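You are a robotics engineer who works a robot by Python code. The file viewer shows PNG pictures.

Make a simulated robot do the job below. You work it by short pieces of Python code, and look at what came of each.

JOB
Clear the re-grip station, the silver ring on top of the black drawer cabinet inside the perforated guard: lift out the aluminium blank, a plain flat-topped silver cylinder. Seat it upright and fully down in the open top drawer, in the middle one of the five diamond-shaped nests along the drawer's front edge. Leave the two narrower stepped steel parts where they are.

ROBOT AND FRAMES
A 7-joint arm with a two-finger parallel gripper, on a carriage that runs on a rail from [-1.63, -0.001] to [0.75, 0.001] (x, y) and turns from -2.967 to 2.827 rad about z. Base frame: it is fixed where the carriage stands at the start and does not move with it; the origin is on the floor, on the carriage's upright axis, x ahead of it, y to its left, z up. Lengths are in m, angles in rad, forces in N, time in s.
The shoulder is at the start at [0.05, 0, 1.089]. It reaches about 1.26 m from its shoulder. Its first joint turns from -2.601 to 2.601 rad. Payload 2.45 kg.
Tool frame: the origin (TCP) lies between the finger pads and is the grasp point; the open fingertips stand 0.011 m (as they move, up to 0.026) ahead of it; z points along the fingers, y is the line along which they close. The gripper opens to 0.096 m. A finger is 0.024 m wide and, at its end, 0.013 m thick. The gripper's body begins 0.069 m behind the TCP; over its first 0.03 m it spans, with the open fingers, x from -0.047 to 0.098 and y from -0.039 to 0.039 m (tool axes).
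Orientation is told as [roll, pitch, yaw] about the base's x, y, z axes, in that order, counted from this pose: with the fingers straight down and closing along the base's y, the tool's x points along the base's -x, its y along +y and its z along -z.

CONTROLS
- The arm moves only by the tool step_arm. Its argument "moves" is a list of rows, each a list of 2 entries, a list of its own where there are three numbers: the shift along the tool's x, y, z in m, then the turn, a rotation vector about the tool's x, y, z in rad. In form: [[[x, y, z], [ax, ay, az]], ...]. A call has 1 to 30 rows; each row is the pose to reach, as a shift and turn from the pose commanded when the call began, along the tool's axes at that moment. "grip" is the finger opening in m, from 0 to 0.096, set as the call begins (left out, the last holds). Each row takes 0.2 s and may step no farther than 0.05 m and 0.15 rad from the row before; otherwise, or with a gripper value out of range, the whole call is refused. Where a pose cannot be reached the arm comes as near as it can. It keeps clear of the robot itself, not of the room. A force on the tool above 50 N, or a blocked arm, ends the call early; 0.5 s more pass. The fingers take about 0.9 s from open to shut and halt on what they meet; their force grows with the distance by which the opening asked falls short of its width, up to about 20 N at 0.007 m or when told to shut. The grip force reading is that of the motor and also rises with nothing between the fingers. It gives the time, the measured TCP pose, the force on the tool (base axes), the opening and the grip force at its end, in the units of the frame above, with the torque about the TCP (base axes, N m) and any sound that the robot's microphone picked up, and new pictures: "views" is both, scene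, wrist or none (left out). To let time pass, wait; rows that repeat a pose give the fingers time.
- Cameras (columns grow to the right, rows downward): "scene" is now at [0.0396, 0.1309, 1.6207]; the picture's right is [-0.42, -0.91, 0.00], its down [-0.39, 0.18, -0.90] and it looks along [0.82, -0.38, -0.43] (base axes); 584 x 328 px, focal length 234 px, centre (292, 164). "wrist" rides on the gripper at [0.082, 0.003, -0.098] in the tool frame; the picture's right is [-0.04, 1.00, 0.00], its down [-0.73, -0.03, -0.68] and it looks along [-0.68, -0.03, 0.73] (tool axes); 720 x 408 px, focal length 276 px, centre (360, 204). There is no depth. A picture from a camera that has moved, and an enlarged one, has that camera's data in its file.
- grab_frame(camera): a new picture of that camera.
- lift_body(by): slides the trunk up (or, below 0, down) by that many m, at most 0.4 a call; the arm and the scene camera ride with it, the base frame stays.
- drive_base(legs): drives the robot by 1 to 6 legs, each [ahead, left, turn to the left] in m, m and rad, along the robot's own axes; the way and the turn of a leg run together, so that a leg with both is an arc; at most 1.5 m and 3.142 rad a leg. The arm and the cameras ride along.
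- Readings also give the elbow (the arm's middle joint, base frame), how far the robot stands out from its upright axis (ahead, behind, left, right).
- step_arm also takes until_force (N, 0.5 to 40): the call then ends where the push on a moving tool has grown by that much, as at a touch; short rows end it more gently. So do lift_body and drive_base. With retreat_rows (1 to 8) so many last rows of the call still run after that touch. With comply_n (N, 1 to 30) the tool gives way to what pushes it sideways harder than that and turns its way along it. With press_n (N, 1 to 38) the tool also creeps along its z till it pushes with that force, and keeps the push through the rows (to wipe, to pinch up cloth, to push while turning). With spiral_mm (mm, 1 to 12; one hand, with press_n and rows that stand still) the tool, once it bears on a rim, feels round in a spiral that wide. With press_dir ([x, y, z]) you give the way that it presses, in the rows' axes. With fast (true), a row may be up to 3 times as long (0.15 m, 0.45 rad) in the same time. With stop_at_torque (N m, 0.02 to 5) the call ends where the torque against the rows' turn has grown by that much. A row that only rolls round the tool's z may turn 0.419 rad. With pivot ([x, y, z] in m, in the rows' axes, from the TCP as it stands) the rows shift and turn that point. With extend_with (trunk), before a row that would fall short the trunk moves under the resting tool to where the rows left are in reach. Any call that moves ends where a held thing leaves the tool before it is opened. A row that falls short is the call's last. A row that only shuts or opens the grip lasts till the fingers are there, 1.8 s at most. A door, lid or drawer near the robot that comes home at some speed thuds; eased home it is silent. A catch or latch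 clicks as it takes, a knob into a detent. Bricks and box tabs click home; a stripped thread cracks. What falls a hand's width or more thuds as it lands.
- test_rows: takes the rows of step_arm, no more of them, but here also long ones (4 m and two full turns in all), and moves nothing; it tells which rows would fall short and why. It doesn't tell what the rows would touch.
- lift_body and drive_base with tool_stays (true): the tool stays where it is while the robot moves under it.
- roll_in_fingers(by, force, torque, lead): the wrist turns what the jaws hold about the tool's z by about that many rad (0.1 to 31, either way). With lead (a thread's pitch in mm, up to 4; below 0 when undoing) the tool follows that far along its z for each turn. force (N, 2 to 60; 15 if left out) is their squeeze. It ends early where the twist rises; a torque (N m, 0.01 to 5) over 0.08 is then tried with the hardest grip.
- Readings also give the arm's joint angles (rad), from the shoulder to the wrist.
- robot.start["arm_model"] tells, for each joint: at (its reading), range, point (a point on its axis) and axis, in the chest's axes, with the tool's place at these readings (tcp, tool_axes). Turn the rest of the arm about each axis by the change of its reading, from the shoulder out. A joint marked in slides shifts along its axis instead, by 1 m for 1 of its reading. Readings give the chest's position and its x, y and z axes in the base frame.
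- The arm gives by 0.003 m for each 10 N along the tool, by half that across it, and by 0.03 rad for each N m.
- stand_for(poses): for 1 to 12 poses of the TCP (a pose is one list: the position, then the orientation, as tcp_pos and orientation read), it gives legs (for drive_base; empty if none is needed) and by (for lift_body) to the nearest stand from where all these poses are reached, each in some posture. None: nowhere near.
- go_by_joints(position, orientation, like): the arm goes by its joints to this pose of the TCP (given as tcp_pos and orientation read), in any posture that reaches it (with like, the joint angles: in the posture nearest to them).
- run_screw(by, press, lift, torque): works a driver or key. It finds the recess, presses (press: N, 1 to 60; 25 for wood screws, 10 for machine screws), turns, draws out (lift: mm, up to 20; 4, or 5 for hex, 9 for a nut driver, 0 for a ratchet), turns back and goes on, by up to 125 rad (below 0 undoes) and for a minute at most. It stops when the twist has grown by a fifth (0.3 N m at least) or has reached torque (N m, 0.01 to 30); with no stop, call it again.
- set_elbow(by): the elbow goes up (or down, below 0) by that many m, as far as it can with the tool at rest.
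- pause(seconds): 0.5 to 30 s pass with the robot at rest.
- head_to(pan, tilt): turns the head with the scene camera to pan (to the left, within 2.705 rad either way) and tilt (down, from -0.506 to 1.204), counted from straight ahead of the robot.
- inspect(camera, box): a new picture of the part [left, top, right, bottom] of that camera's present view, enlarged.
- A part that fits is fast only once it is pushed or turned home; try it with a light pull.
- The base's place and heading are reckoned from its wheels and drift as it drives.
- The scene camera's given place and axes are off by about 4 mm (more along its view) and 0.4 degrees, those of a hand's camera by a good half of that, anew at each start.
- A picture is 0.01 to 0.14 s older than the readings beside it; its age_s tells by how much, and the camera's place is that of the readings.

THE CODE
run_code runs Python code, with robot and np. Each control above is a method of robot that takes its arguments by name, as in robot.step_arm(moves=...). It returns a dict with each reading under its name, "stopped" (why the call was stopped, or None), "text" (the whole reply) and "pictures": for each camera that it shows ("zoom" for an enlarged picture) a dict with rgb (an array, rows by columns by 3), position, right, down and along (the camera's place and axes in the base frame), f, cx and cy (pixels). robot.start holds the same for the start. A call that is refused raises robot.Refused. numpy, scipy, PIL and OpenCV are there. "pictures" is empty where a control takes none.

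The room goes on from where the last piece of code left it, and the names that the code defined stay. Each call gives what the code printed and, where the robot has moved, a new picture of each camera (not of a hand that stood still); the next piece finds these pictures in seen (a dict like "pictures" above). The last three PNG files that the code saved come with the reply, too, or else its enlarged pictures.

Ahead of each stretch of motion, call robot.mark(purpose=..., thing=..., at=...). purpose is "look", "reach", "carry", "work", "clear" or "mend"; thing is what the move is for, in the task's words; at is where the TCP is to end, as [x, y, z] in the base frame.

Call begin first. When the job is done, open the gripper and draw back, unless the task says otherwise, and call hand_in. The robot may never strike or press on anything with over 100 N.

Request:
begin()

```text
The code runs in /workdir/runs/start0.
time: 0.0
tcp_pos: [0.851, 0.3333, 1.2809]
orientation: [0.0, -0.002, 0.0]
ft_force: [0.9, -1.0, 0.6]
wrist_torque: [0.01, 0.01, -0.01]
width: 0.0958
grasp_force: 0.1
joint angles: [-0.394, 2.012, 0.25, 0.25, 0.0, -2.011, 0.394]
elbow: [0.7665, 0.2989, 1.4535]
trunk travel left (down, up): [-0.594, 0.116]
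robot x, y, heading: [-0.0022, 0.0019, -0.001]
stands out: [0.96, 1.84, 0.403, 0.219]
chest position: [0.0008, 0.0001, 1.089]
chest axes: [[1.0, 0.0, 0.0], [0.0, 1.0, 0.0], [0.0, 0.0, 1.0]]
head pan, tilt: [-0.433, 0.442]
at 0 s; pictures: scene, wrist
```

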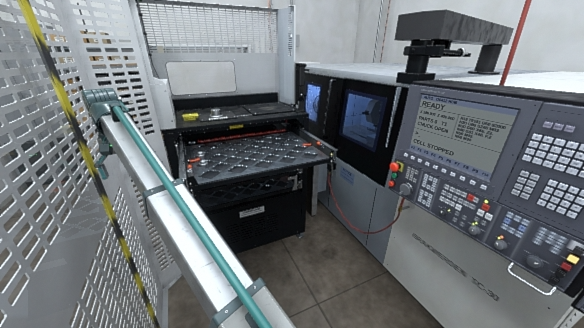

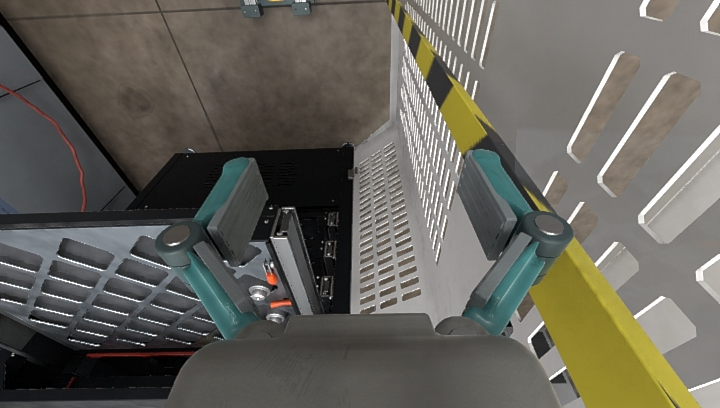

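```python
s=robot.start
for k,v in s.items():
    if k not in('pictures',): print(k, v)
for c,p in s['pictures'].items():
    print(c,{k:v for k,v in p.items() if k!='rgb'})
r=robot.inspect(camera='scene',box=[160,85,350,205])
print(r['text'])
print({k:(v if k!='rgb' else v.shape) for k,v in r['pictures']['zoom'].items()})
r2=robot.inspect(camera='scene',box=[175,92,272,147])
r3=robot.inspect(camera='scene',box=[180,125,340,195])
```

```text
stopped None
text time: 0.0
tcp_pos: [0.851, 0.3333, 1.2809]
orientation: [0.0, -0.002, 0.0]
ft_force: [0.9, -1.0, 0.6]
wrist_torque: [0.01, 0.01, -0.01]
width: 0.0958
grasp_force: 0.1
joint angles: [-0.394, 2.012, 0.25, 0.25, 0.0, -2.011, 0.394]
elbow: [0.7665, 0.2989, 1.4535]
trunk travel left (down, up): [-0.594, 0.116]
robot x, y, heading: [-0.0022, 0.0019, -0.001]
stands out: [0.96, 1.84, 0.403, 0.219]
chest position: [0.0008, 0.0001, 1.089]
chest axes: [[1.0, 0.0, 0.0], [0.0, 1.0, 0.0], [0.0, 0.0, 1.0]]
head pan, tilt: [-0.433, 0.442]
time 0.0
tcp_pos [0.851, 0.3333, 1.2809]
orientation [0.0, -0.002, 0.0]
ft_force [0.9, -1.0, 0.6]
wrist_torque [0.01, 0.01, -0.01]
width 0.0958
grasp_force 0.1
joint angles [-0.394, 2.012, 0.25, 0.25, 0.0, -2.011, 0.394]
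elbow [0.7665, 0.2989, 1.4535]
trunk travel left (down, up) [-0.594, 0.116]
robot x, y, heading [-0.0022, 0.0019, -0.001]
stands out [0.96, 1.84, 0.403, 0.219]
chest position [0.0008, 0.0001, 1.089]
chest axes [[1.0, 0.0, 0.0], [0.0, 1.0, 0.0], [0.0, 0.0, 1.0]]
head pan, tilt [-0.433, 0.442]
arm_model {'at': [-0.39497, 2.01167, 0.24958, 0.24923, 0.0, -2.00992, 0.39497], 'range': [[-2.56563, 2.56563], [0.66323, 2.40855], [0.0, 0.29671], [0.0, 0.29671], [-2.86234, 2.86234], [-2.00713, 2.00713], [-3.00197, 3.00197]], 'point': [[0.05, 0.0, -0.13], [0.05, 0.0, 0.0], [0.5422, 0.2052, 0.2516], [0.7669, 0.2988, 0.3665], [0.7669, 0.2988, 0.3665], [0.8503, 0.3336, 0.4092], [0.8504, 0.3337, 0.3442]], 'axis': [[0.0, 0.0, -1.0], [0.3848, -0.923, 0.0], [0.8347, 0.348, 0.4268], [0.8347, 0.348, 0.4268], [0.8347, 0.348, 0.4268], [0.3847, -0.923, 0.0], [0.0016, 0.0006, -1.0]], 'slides': [False, False, True, True, False, False, False], 'tcp': [0.8507, 0.3338, 0.1926], 'tool_axes': [[-1.0, 0.0, -0.0016], [0.0, 1.0, 0.0006], [0.0016, 0.0006, -1.0]]}
scene {'position': array([0.0396, 0.1309, 1.6207]), 'right': array([-0.4193, -0.9078,  0.    ]), 'down': array([-0.3879,  0.1791, -0.9041]), 'along': array([ 0.8208, -0.3791, -0.4272]), 'f': 233.8, 'cx': 292.0, 'cy': 164.0, 'age_s': 0.039}
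wrist {'position': array([0.7678, 0.3368, 1.3781]), 'right': array([0.039 , 0.9992, 0.0011]), 'down': array([ 0.732 , -0.0293,  0.6807]), 'along': array([ 0.6802, -0.0257, -0.7326]), 'f': 276.3, 'cx': 360.0, 'cy': 204.0, 'age_s': 0.016}
2.73 times; it has an f, cx and cy of its own
{'position': array([0.0396, 0.1309, 1.6207]), 'right': array([-0.4193, -0.9078,  0.    ]), 'down': array([-0.3879,  0.1791, -0.9041]), 'along': array([ 0.8208, -0.3791, -0.4272]), 'f': 638.9, 'cx': 393.1, 'cy': 215.9, 'age_s': 0.039, 'rgb': (328, 584, 3)}
at 0 s; pictures: 002_zoom.png, 003_zoom.png, 004_zoom.png
```

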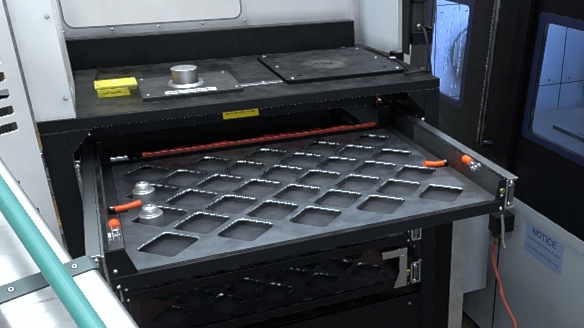

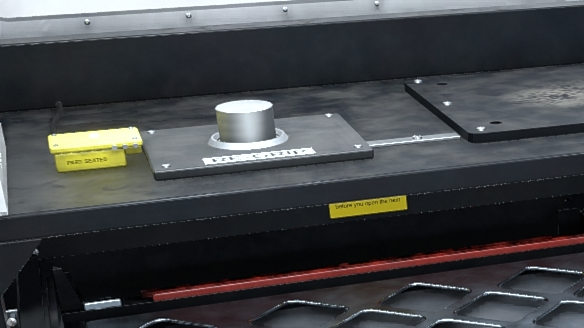

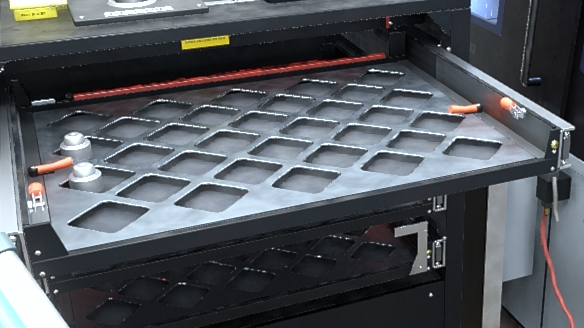

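```python
from PIL import Image, ImageDraw
import cv2
def ray(p,u,v):
    d=np.array(p['along'])+(u-p['cx'])/p['f']*np.array(p['right'])+(v-p['cy'])/p['f']*np.array(p['down'])
    return np.array(p['position']),d/np.linalg.norm(d)
def proj(p,X):
    d=np.array(X)-np.array(p['position'])
    z=d@np.array(p['along'])
    return np.stack([p['cx']+p['f']*(d@np.array(p['right']))/z,p['cy']+p['f']*(d@np.array(p['down']))/z],-1)
def onz(p,u,v,z):
    o,d=ray(p,u,v); return o+d*(z-o[2])/d[2]
def tri(rays):
    A=np.zeros((3,3));b=np.zeros(3)
    for o,d in rays:
        M=np.eye(3)-np.outer(d,d);A+=M;b+=M@o
    X=np.linalg.solve(A,b)
    return X,[float(np.linalg.norm(np.cross(X-o,d))) for o,d in rays]
def zoom(cam,box):
    return robot.inspect(camera=cam,box=box)['pictures']['zoom']
def save(p,name,sc=2,gamma=1.0):
    a=p['rgb'] if isinstance(p,dict) else p
    a=(255*(a/255.)**gamma).astype(np.uint8)
    im=Image.fromarray(a); im=im.resize((int(im.width*sc),int(im.height*sc)),Image.LANCZOS); im.save(name)
S1=zoom('scene',[180,140,277,195])
W1=zoom('wrist',[0,190,360,394])
W2=zoom('wrist',[200,240,360,330])
save(S1,'a.png');save(W1,'b.png');save(W2,'c.png')
```

```text
at 0 s; pictures: a.png, b.png, c.png
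```

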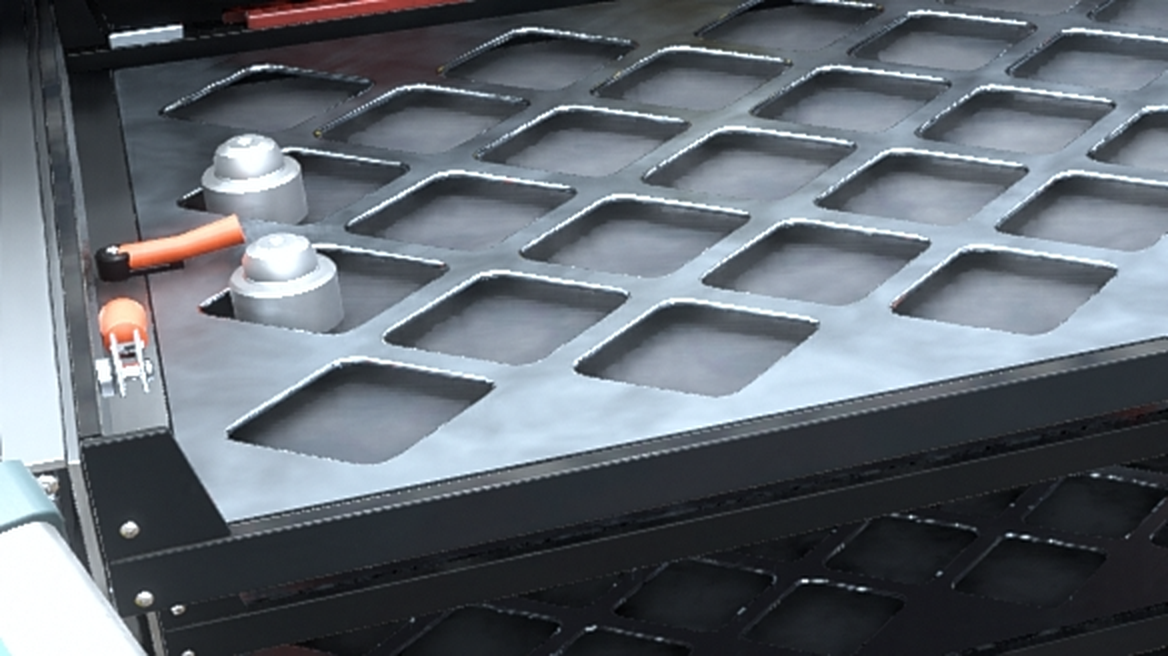

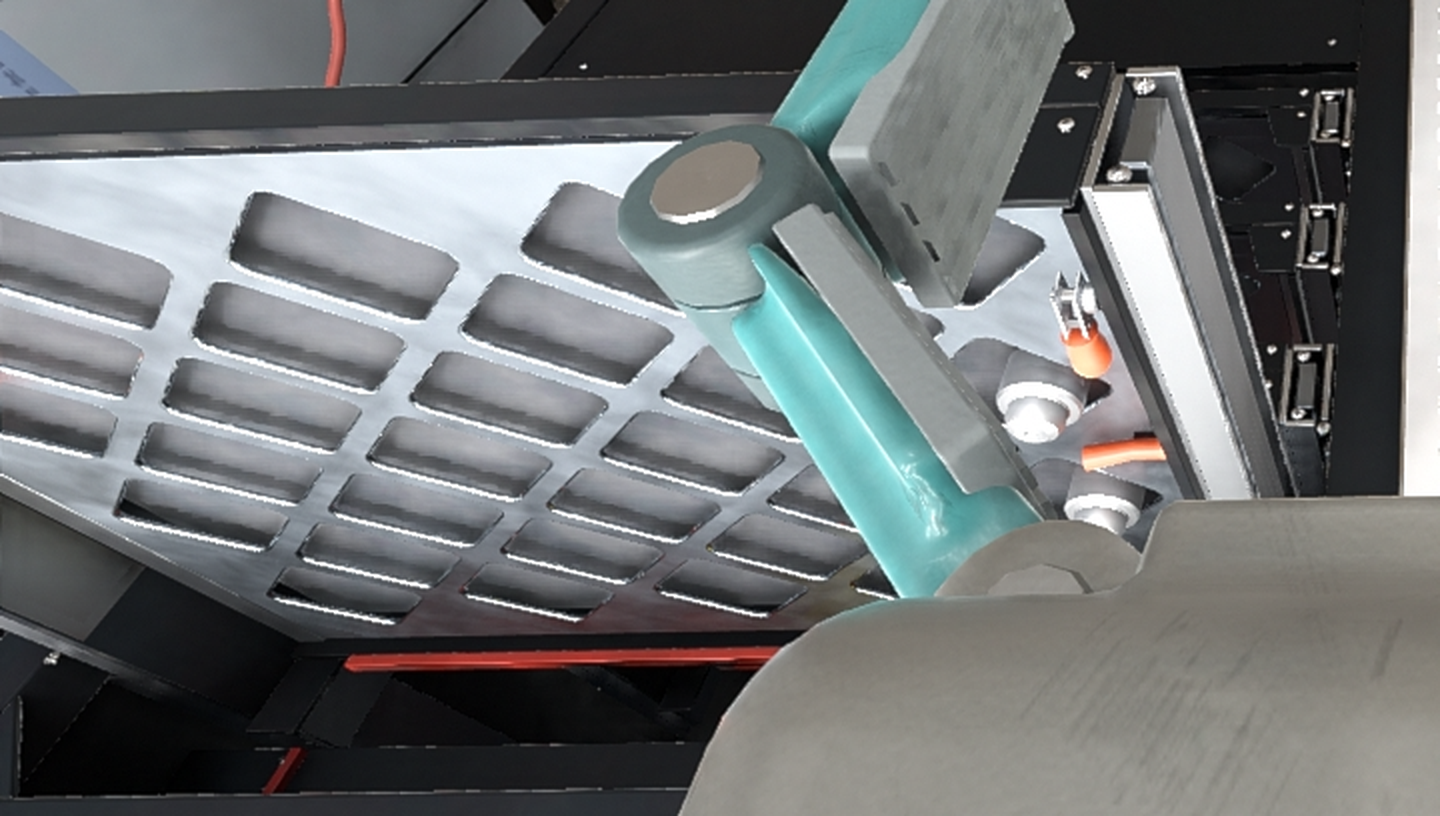

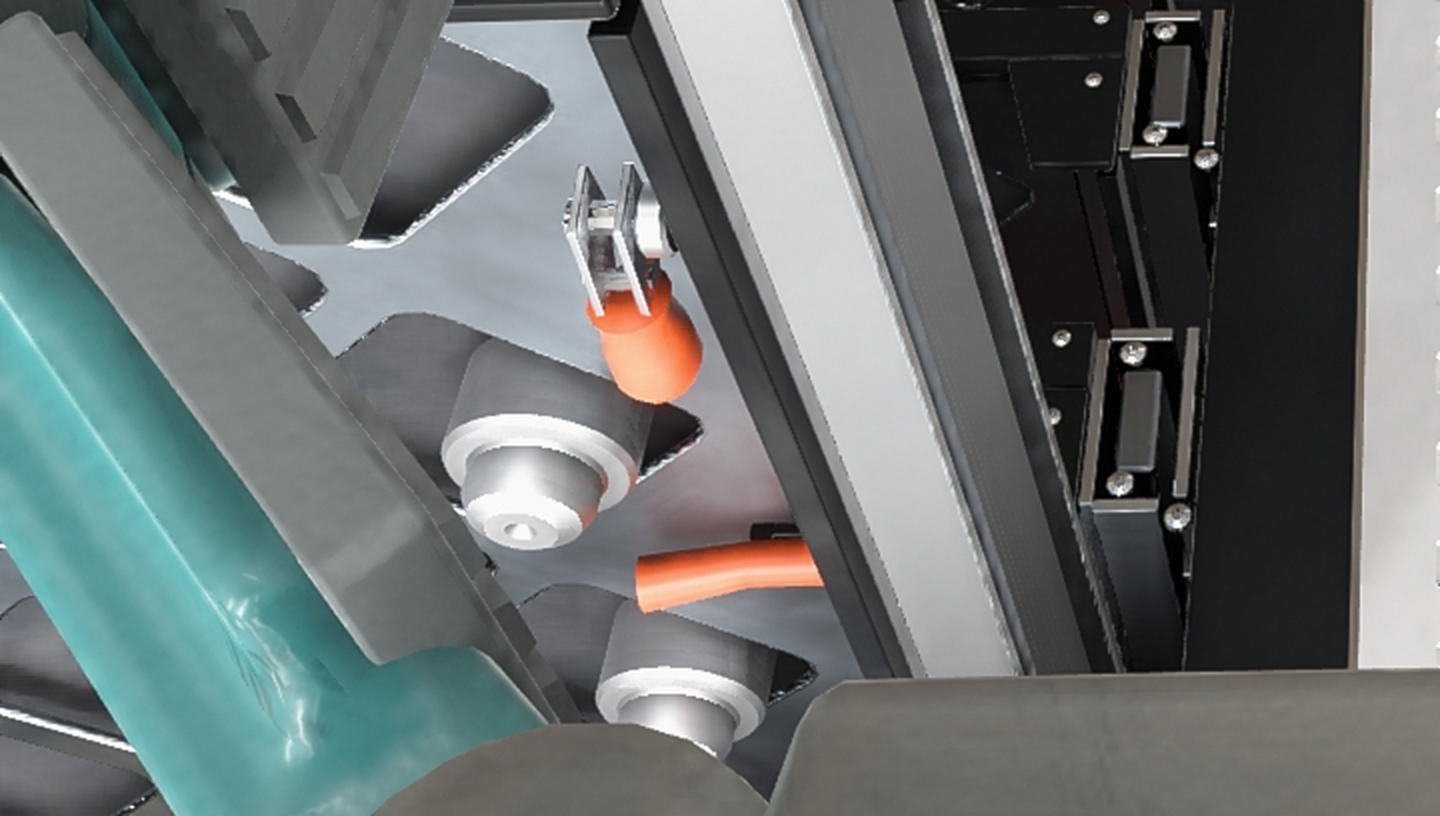

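```python
def T(*a):
    X,e=tri([ray(p,u/2-.25,v/2-.25) for p,u,v in a]); return np.round(X,4),np.round(e,4)
print('part top',T((S1,283,240),(W2,519,531)))
print('n1 left',T((S1,228,434),(W2,553,104)))
print('n3 left',T((S1,893,306),(W1,458,265)))
print('n3 right',T((S1,1117,267),(W1,230,260)))
print('n3 front',T((S1,1040,334),(W1,257,192)))
print('n3 back',T((S1,968,246),(W1,417,321)))
print('n2 right',T((S1,819,322),(W1,521,250)))
print('screw',T((S1,128,529),(W1,1066,125)),T((S1,144,599),(W1,1084,72)))
S2=zoom('scene',[190,95,250,129]); save(S2,'a.png')
S3=zoom('scene',[110,0,330,124]); save(S3,'b.png',gamma=0.8)
S0=robot.grab_frame(camera='scene')['pictures']['scene']; save(S0,'c.png',2.5,gamma=0.8)
```

```text
part top (array([1.3387, 0.0832, 1.0725]), array([0.0054, 0.0054]))
n1 left (array([1.1983, 0.1248, 1.0476]), array([0.0046, 0.0046]))
n3 left (array([ 1.2023, -0.1726,  1.0473]), array([0.0041, 0.0041]))
n3 right (array([ 1.1931, -0.2817,  1.0491]), array([0.0051, 0.0051]))
n3 front (array([ 1.1399, -0.224 ,  1.0503]), array([0.0037, 0.0037]))
n3 back (array([ 1.2485, -0.2245,  1.0487]), array([0.0047, 0.0047]))
n2 right (array([ 1.1919, -0.1339,  1.0493]), array([0.006, 0.006]))
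screw (array([1.0932, 0.1679, 1.0672]), array([0.0043, 0.0043])) (array([1.0931, 0.1677, 1.0355]), array([0.0042, 0.0042]))
at 0 s; pictures: a.png, b.png, c.png
```

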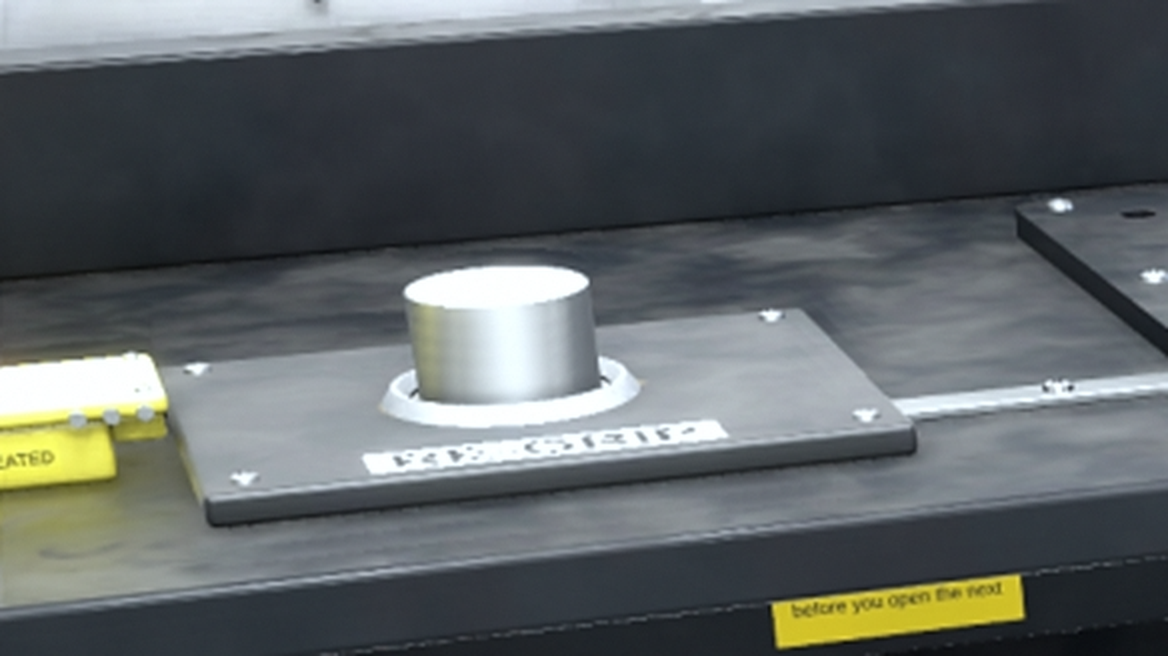

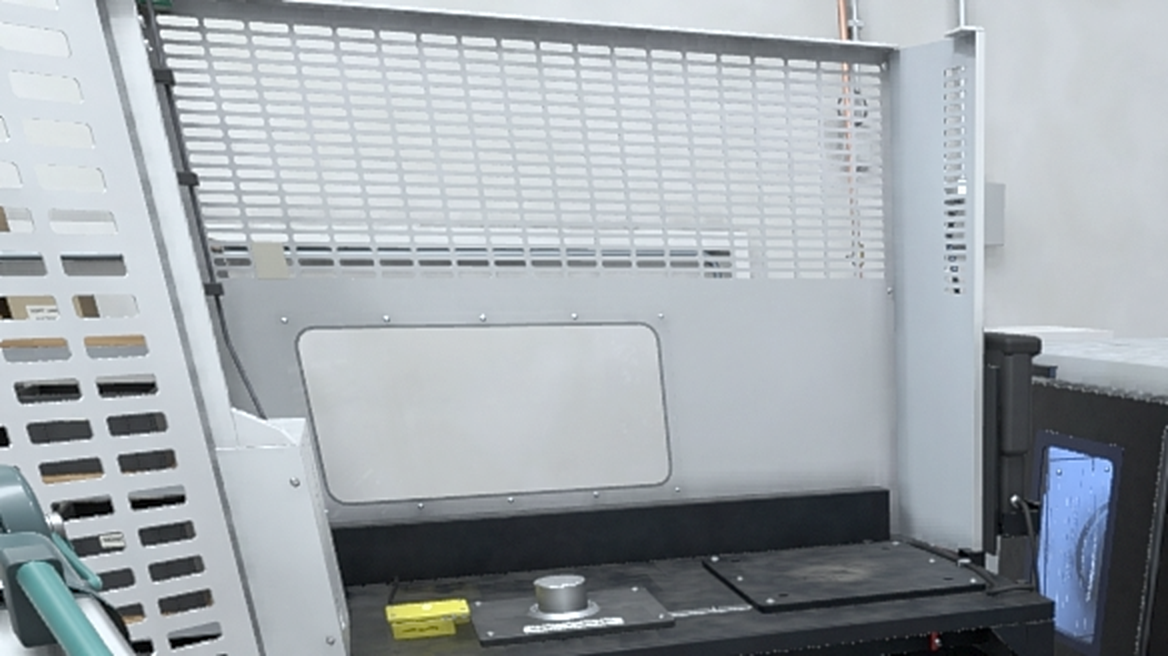

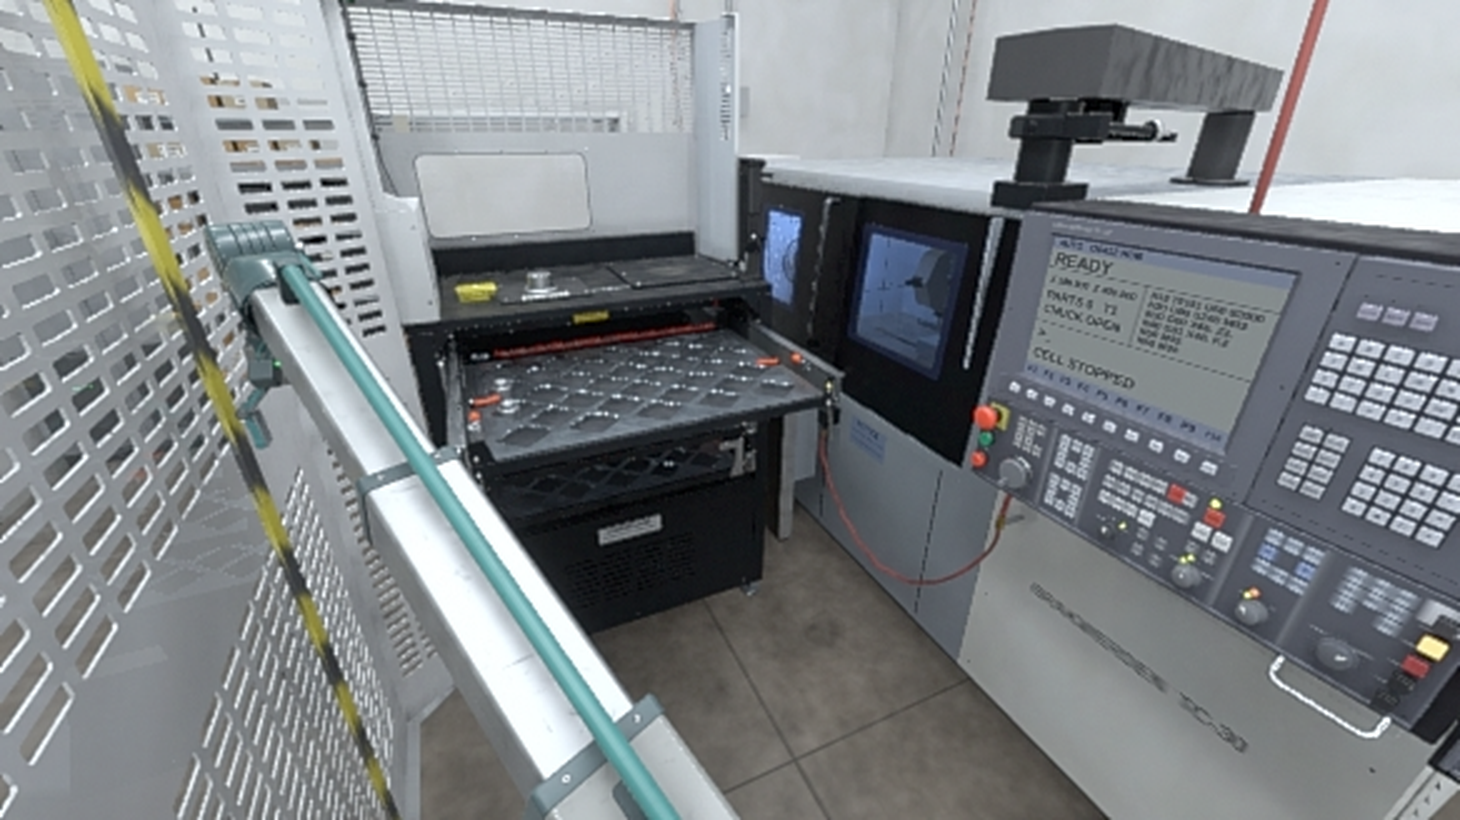

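```python
S4=zoom('scene',[250,105,347,160]); save(S4,'a.png',gamma=0.6)
W3=zoom('wrist',[0,320,156,408]); save(W3,'b.png',gamma=0.6)
W0=robot.grab_frame(camera='wrist')['pictures']['wrist']; save(W0,'c.png',gamma=0.7)
```

```text
at 0 s; pictures: a.png, b.png, c.png
```

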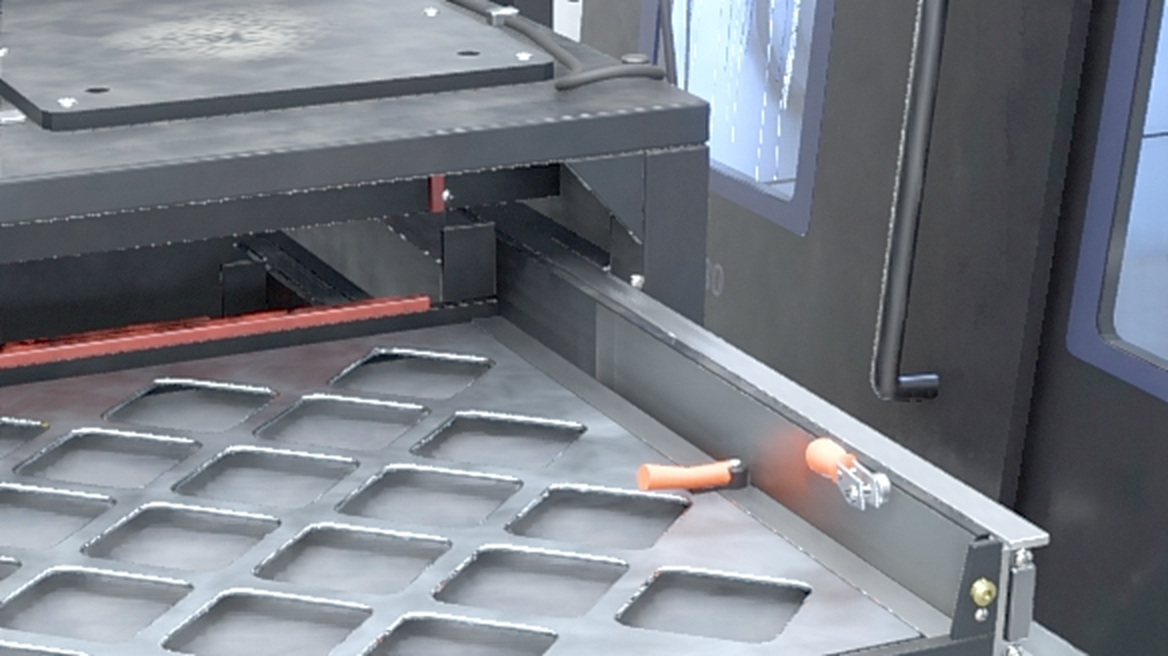

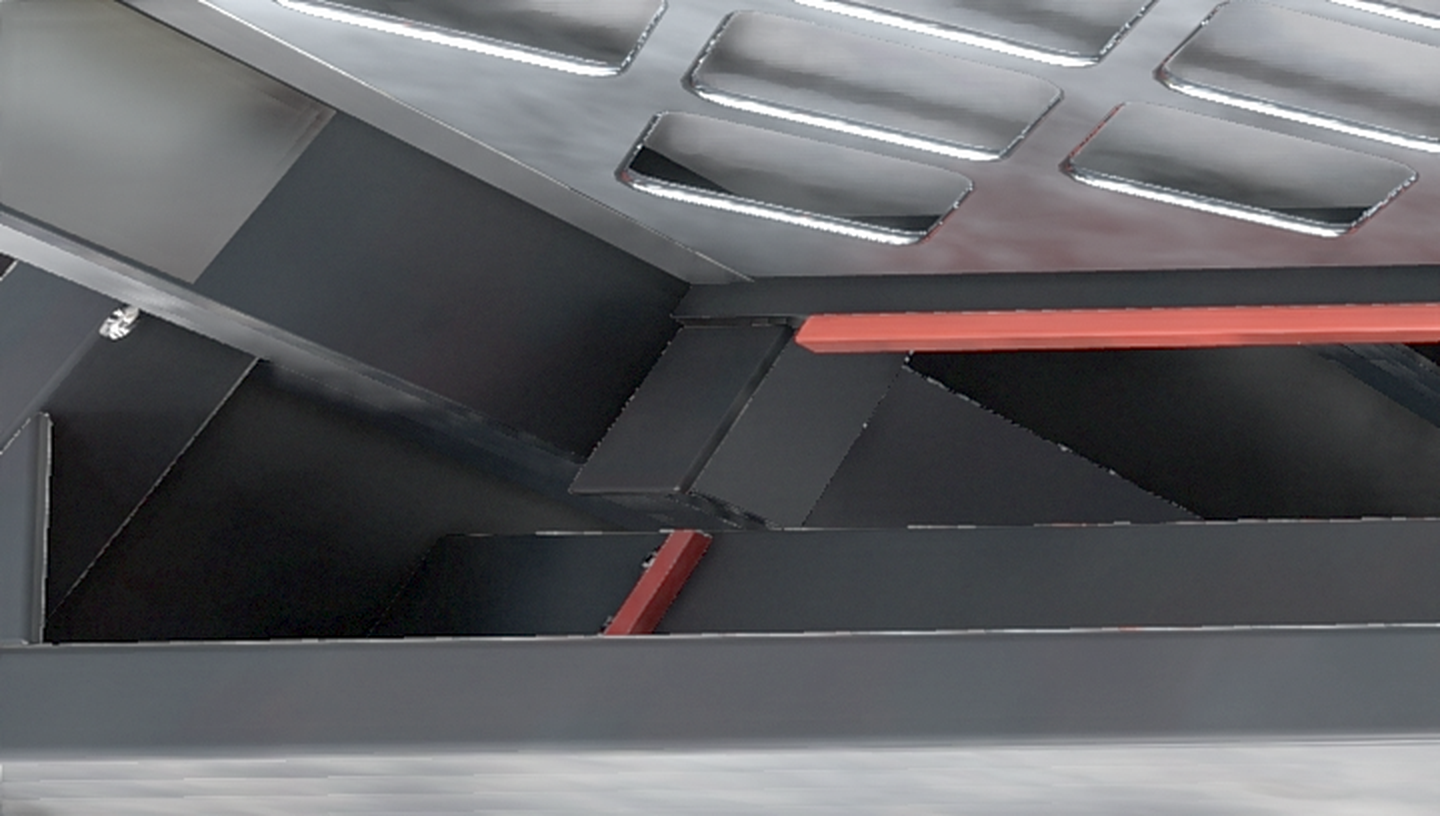

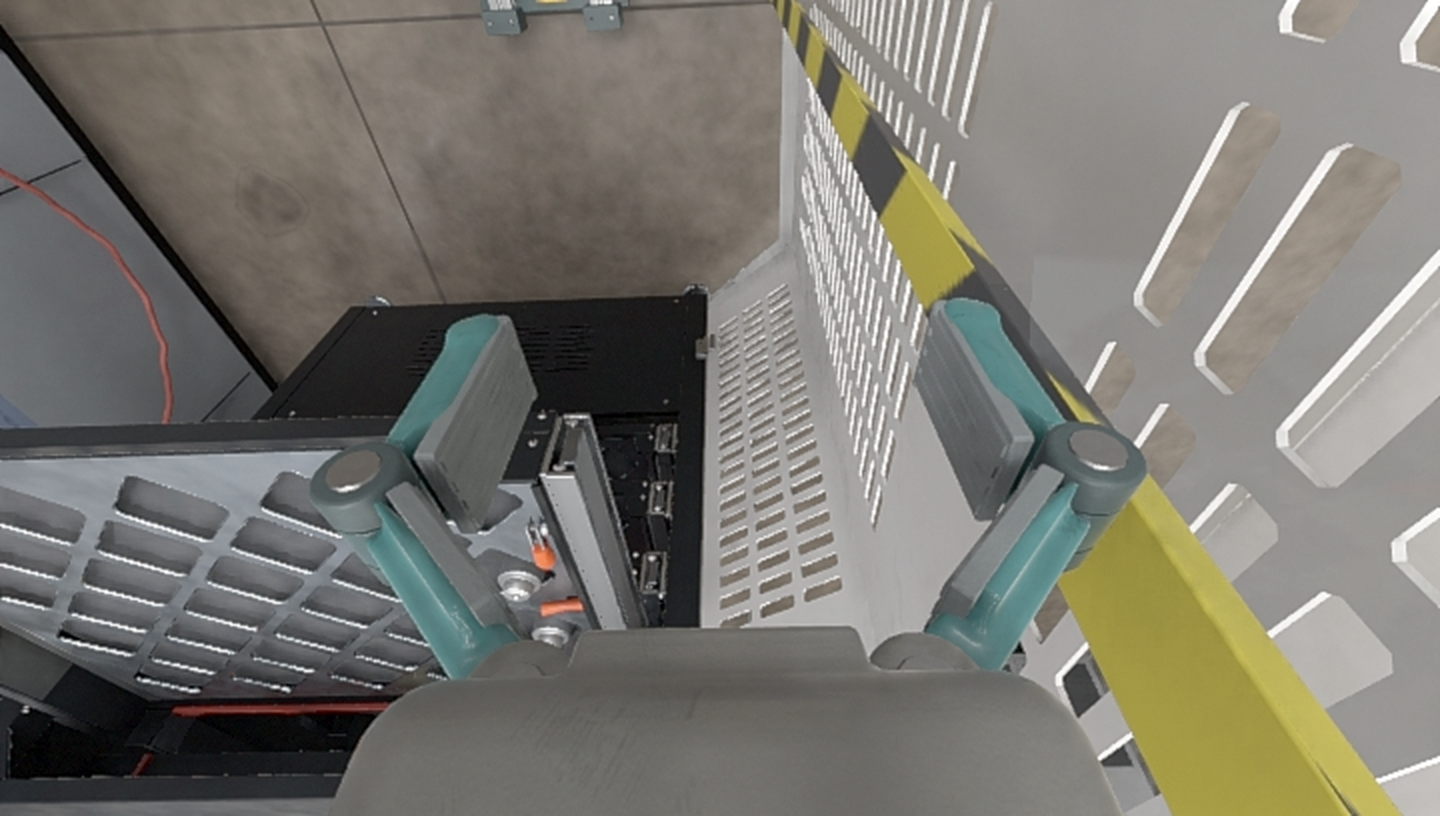

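```python
print('screw',T((S4,636,282),(W3,118,323)))
print('red bar end',T((S4,429,297),(W3,800,345)))
print('last nest right',T((S4,494,363),(W3,618,178)))
# top front edge line (x,z) from both
def edge(a,b):
    (o1,d1),(o2,d2)=ray(a[0],a[1]/2,a[2]/2),ray(b[0],b[1]/2,b[2]/2)
    t=np.linalg.solve(np.array([[d1[0],-d2[0]],[d1[2],-d2[2]]]),(o2-o1)[[0,2]])
    return o1+t[0]*d1,o2+t[1]*d2
print('top edge',edge((S4,400,134),(W3,700,747)))
print('bot edge',edge((S4,400,179),(W3,700,633)))
for z in (1.19,1.2,1.21,1.22):
    c=onz(S2,510/2,392/2,z)
    o,d=ray(S2,497/2,286/2); t=(c[0]-o[0])/d[0]
    a=ray(S2,404/2,292/2)[1];b=ray(S2,591/2,280/2)[1]
    print(z,c.round(3),(o+t*d).round(3),'dia',t*np.linalg.norm(a-b), 'back',onz(S2,500/2,235/2,z-0.012).round(3))
print('guard floor',onz(W0,390,10,0),onz(W0,390,120,0),onz(W0,355,146,0))
print('rail end',onz(W0,250,16,0),onz(W0,302,14,0))
print('machine',onz(W0,0,25,0),onz(W0,135,197,0))
```

```text
screw (array([ 1.5632, -0.6637,  1.1021]), array([0.0042, 0.0042]))
red bar end (array([ 1.6986, -0.5784,  1.0654]), array([0.0044, 0.0044]))
last nest right (array([ 1.6004, -0.5812,  1.0478]), array([0.005, 0.005]))
top edge (array([ 1.77262391, -0.58998085,  1.16208674]), array([ 1.77262391, -0.59314062,  1.16208674]))
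bot edge (array([ 1.84313281, -0.61874243,  1.11121634]), array([ 1.84313281, -0.68601473,  1.11121634]))
1.19 [ 1.91  -0.089  1.19 ] [ 1.91  -0.089  1.232] dia 0.07097281203521108 back [ 2.285 -0.138  1.178]
1.2 [ 1.867 -0.084  1.2  ] [ 1.867 -0.084  1.241] dia 0.06932496406597004 back [ 2.234 -0.132  1.188]
1.21 [ 1.823 -0.079  1.21 ] [ 1.823 -0.079  1.25 ] dia 0.06767711609672901 back [ 2.183 -0.126  1.198]
1.22 [ 1.78  -0.074  1.22 ] [ 1.78  -0.074  1.259] dia 0.06602926812748798 back [ 2.132 -0.12   1.208]
guard floor [0.96188627 0.45448191 0.        ] [1.44538015 0.47131808 0.        ] [1.59549273 0.27756642 0.        ]
rail end [ 0.95974106 -0.12813109  0.        ] [0.96132905 0.0897348  0.        ]
machine [ 0.94977845 -1.1979723   0.        ] [ 1.92407024 -1.20264895  0.        ]
at 0 s; pictures: none, as the robot has not moved
```

```python
from scipy.spatial.transform import Rotation as Rot
R0=np.diag([-1.,1,-1])
def Rof(o): return Rot.from_euler('xyz',o).as_matrix()@R0
last=robot.start
def rows_path(pts,ori=(0,0,0),step=0.04,nmin=3,cur=None):
    """smooth path (Bezier through control points) from the present pose"""
    cur=cur or last
    p0=np.array(cur['tcp_pos']);Rc=Rof(cur['orientation'])
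    P=np.array([p0]+[np.array(p,float) for p in pts])
    t=np.linspace(0,1,400)
    from scipy.special import comb
    n=len(P)-1
    C=sum(comb(n,i)*((1-t)**(n-i)*t**i)[:,None]*P[i] for i in range(n+1))
    L=np.r_[0,np.cumsum(np.linalg.norm(np.diff(C,axis=0),axis=1))]
    N=max(nmin,int(np.ceil(L[-1]/step))+2)
    w=np.minimum(1,np.minimum(np.arange(1,N+1),np.arange(N,0,-1))/3.0); s=np.cumsum(w)/w.sum()
    rv=Rot.from_matrix(Rc.T@Rof(ori)).as_rotvec() if ori is not None else np.zeros(3)
    rows=[];W=[]
    for k in s:
        q=np.array([np.interp(k*L[-1],L,C[:,j]) for j in range(3)]);W.append(q)
        rows.append([(Rc.T@(q-p0)).round(5).tolist(),(rv*k).round(5).tolist()])
    return rows,np.array(W)
rows,W=rows_path([[0.88,-0.07,1.25]],step=0.045)
print(W.round(3))
print(robot.test_rows(moves=rows)['text'])
print(robot.stand_for(poses=[[1.74,-0.07,1.26,0,0,0],[1.74,-0.07,1.33,0,0,0],[1.196,-0.225,1.07,0,0,0],[1.196,-0.225,1.16,0,0,0]])['text'])
```

```text
[[ 0.852  0.32   1.28 ]
 [ 0.854  0.293  1.278]
 [ 0.857  0.253  1.275]
 [ 0.86   0.212  1.272]
 [ 0.863  0.172  1.269]
 [ 0.866  0.132  1.265]
 [ 0.868  0.091  1.262]
 [ 0.871  0.051  1.259]
 [ 0.874  0.011  1.256]
 [ 0.877 -0.03   1.253]
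 [ 0.879 -0.057  1.251]
 [ 0.88  -0.07   1.25 ]]
every row is in reach
legs: None
by: None
at 0 s; pictures: scene, wrist
```

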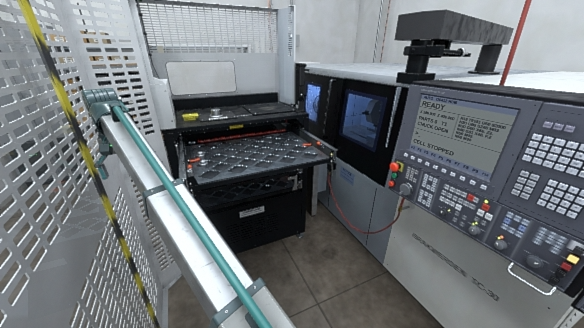

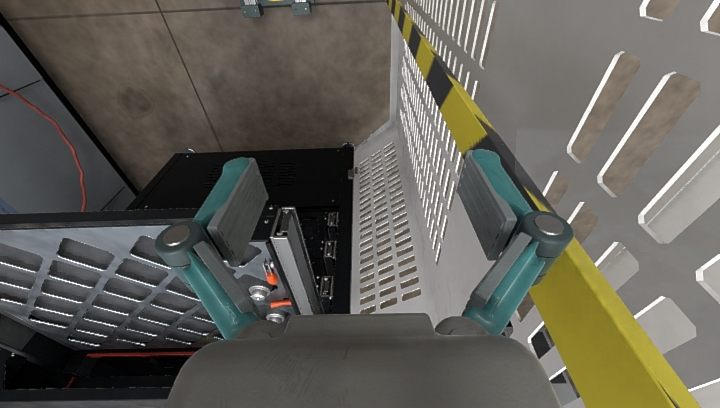

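```python
for ps in ([[1.74,-0.07,1.26,0,0,0]],[[1.74,-0.07,1.33,0,0,0]],[[1.74,-0.07,1.26,0,0,0],[1.74,-0.07,1.31,0,0,0]],[[1.196,-0.225,1.07,0,0,0]],[[1.196,-0.225,1.16,0,0,0]],
           [[1.74,-0.07,1.26,0,0,0],[1.196,-0.225,1.07,0,0,0]],[[1.74,-0.07,1.26,0,0,0],[1.196,-0.225,1.16,0,0,0]],[[1.70,-0.07,1.26,0,0,0]]):
    print(ps,robot.stand_for(poses=ps)['text'].replace('\n',' '))
for d in ([1.0,-0.07,1.15],[1.02,-0.07,1.22],[1.04,-0.07,1.22],[1.06,-0.07,1.15],[0.466,-0.225,0.96],[0.446,-0.225,0.96],[0.466,-0.225,1.05]):
    v=R0.T@(np.array(d)-np.array(last['tcp_pos']))
    print(d,robot.test_rows(moves=[[v.tolist(),[0,0,0]]])['text'])
```

```text
[[1.74, -0.07, 1.26, 0, 0, 0]] legs: None by: None
[[1.74, -0.07, 1.33, 0, 0, 0]] legs: None by: None
[[1.74, -0.07, 1.26, 0, 0, 0], [1.74, -0.07, 1.31, 0, 0, 0]] legs: None by: None
[[1.196, -0.225, 1.07, 0, 0, 0]] legs: [[0.3741, 0.0003, 0.0]] by: 0.0
[[1.196, -0.225, 1.16, 0, 0, 0]] legs: [[0.3741, 0.0003, 0.0]] by: 0.1
[[1.74, -0.07, 1.26, 0, 0, 0], [1.196, -0.225, 1.07, 0, 0, 0]] legs: None by: None
[[1.74, -0.07, 1.26, 0, 0, 0], [1.196, -0.225, 1.16, 0, 0, 0]] legs: None by: None
[[1.7, -0.07, 1.26, 0, 0, 0]] legs: [[0.7474, 0.0007, 0.0]] by: 0.1
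[1.0, -0.07, 1.15] every row is in reach
[1.02, -0.07, 1.22] every row is in reach
[1.04, -0.07, 1.22] every row is in reach
[1.06, -0.07, 1.15] every row is in reach
[0.466, -0.225, 0.96] every row is in reach
[0.446, -0.225, 0.96] every row is in reach
[0.466, -0.225, 1.05] every row is in reach
at 0 s; pictures: scene, wrist
```

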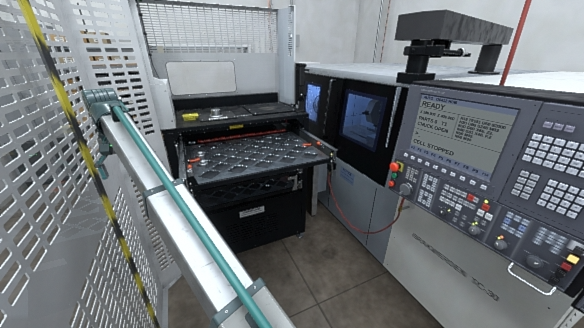

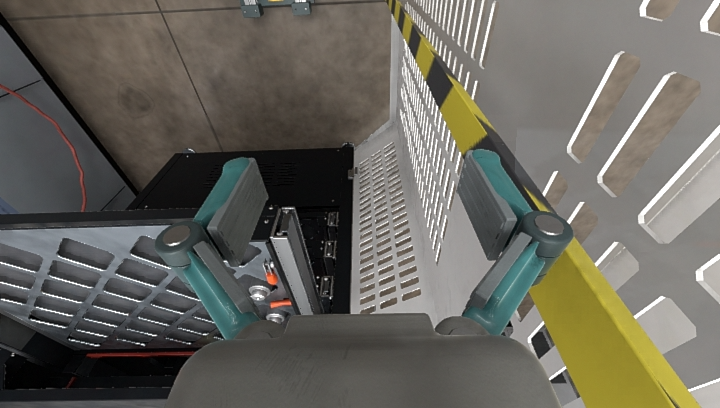

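```python
robot.mark(purpose='reach',thing='aluminium blank',at=[1.74,-0.07,1.26])
last=robot.step_arm(moves=rows,grip=0.096,views='both')
print(last['text'])
WA=last['pictures']['wrist']
WA1=zoom('wrist',[200,170,520,351])
last=robot.lift_body(by=0.11)
print(last['text'])
WB=robot.grab_frame(camera='wrist')['pictures']['wrist']
WB1=zoom('wrist',[200,150,520,331])
SB2=zoom('scene',[190,105,250,139])
save(WA1,'a.png');save(WB1,'b.png');save(SB2,'c.png')
```

```text
time: 3.0
tcp_pos: [0.8811, -0.0696, 1.2516]
orientation: [0.002, -0.002, 0.0]
ft_force: [-0.5, -0.3, 0.0]
wrist_torque: [0.01, -0.01, 0.03]
width: 0.0958
grasp_force: 0.1
joint angles: [0.084, 1.997, 0.229, 0.227, 0.002, -1.995, -0.084]
elbow: [0.789, -0.0646, 1.4282]
joints allow a turn about the tool's z of: [2.967, -2.793]
trunk travel left (down, up): [-0.594, 0.116]
robot x, y, heading: [-0.0022, 0.0019, -0.001]
stands out: [0.96, 1.84, 0.289, 0.219]
chest position: [0.0008, 0.0001, 1.089]
chest axes: [[1.0, 0.0, 0.0], [0.0, 1.0, 0.0], [0.0, 0.0, 1.0]]
head pan, tilt: [-0.433, 0.442]
time: 4.9
tcp_pos: [0.8805, -0.0719, 1.3583]
orientation: [0.0, 0.0, 0.0]
ft_force: [0.5, -0.8, 1.1]
wrist_torque: [-0.02, 0.0, -0.01]
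width: 0.0958
grasp_force: 0.1
joint angles: [0.086, 1.997, 0.227, 0.227, 0.0, -1.997, -0.084]
elbow: [0.7877, -0.0644, 1.5321]
trunk travel left (down, up): [-0.704, 0.006]
robot x, y, heading: [-0.0022, 0.0019, -0.001]
stands out: [0.96, 1.84, 0.289, 0.218]
chest position: [0.0004, 0.0004, 1.1979]
chest axes: [[1.0, 0.0, 0.0], [0.0, 1.0, 0.0], [0.0, 0.0, 1.0]]
head pan, tilt: [-0.433, 0.442]
at 5 s; pictures: scene, wrist, a.png, b.png, c.png
```

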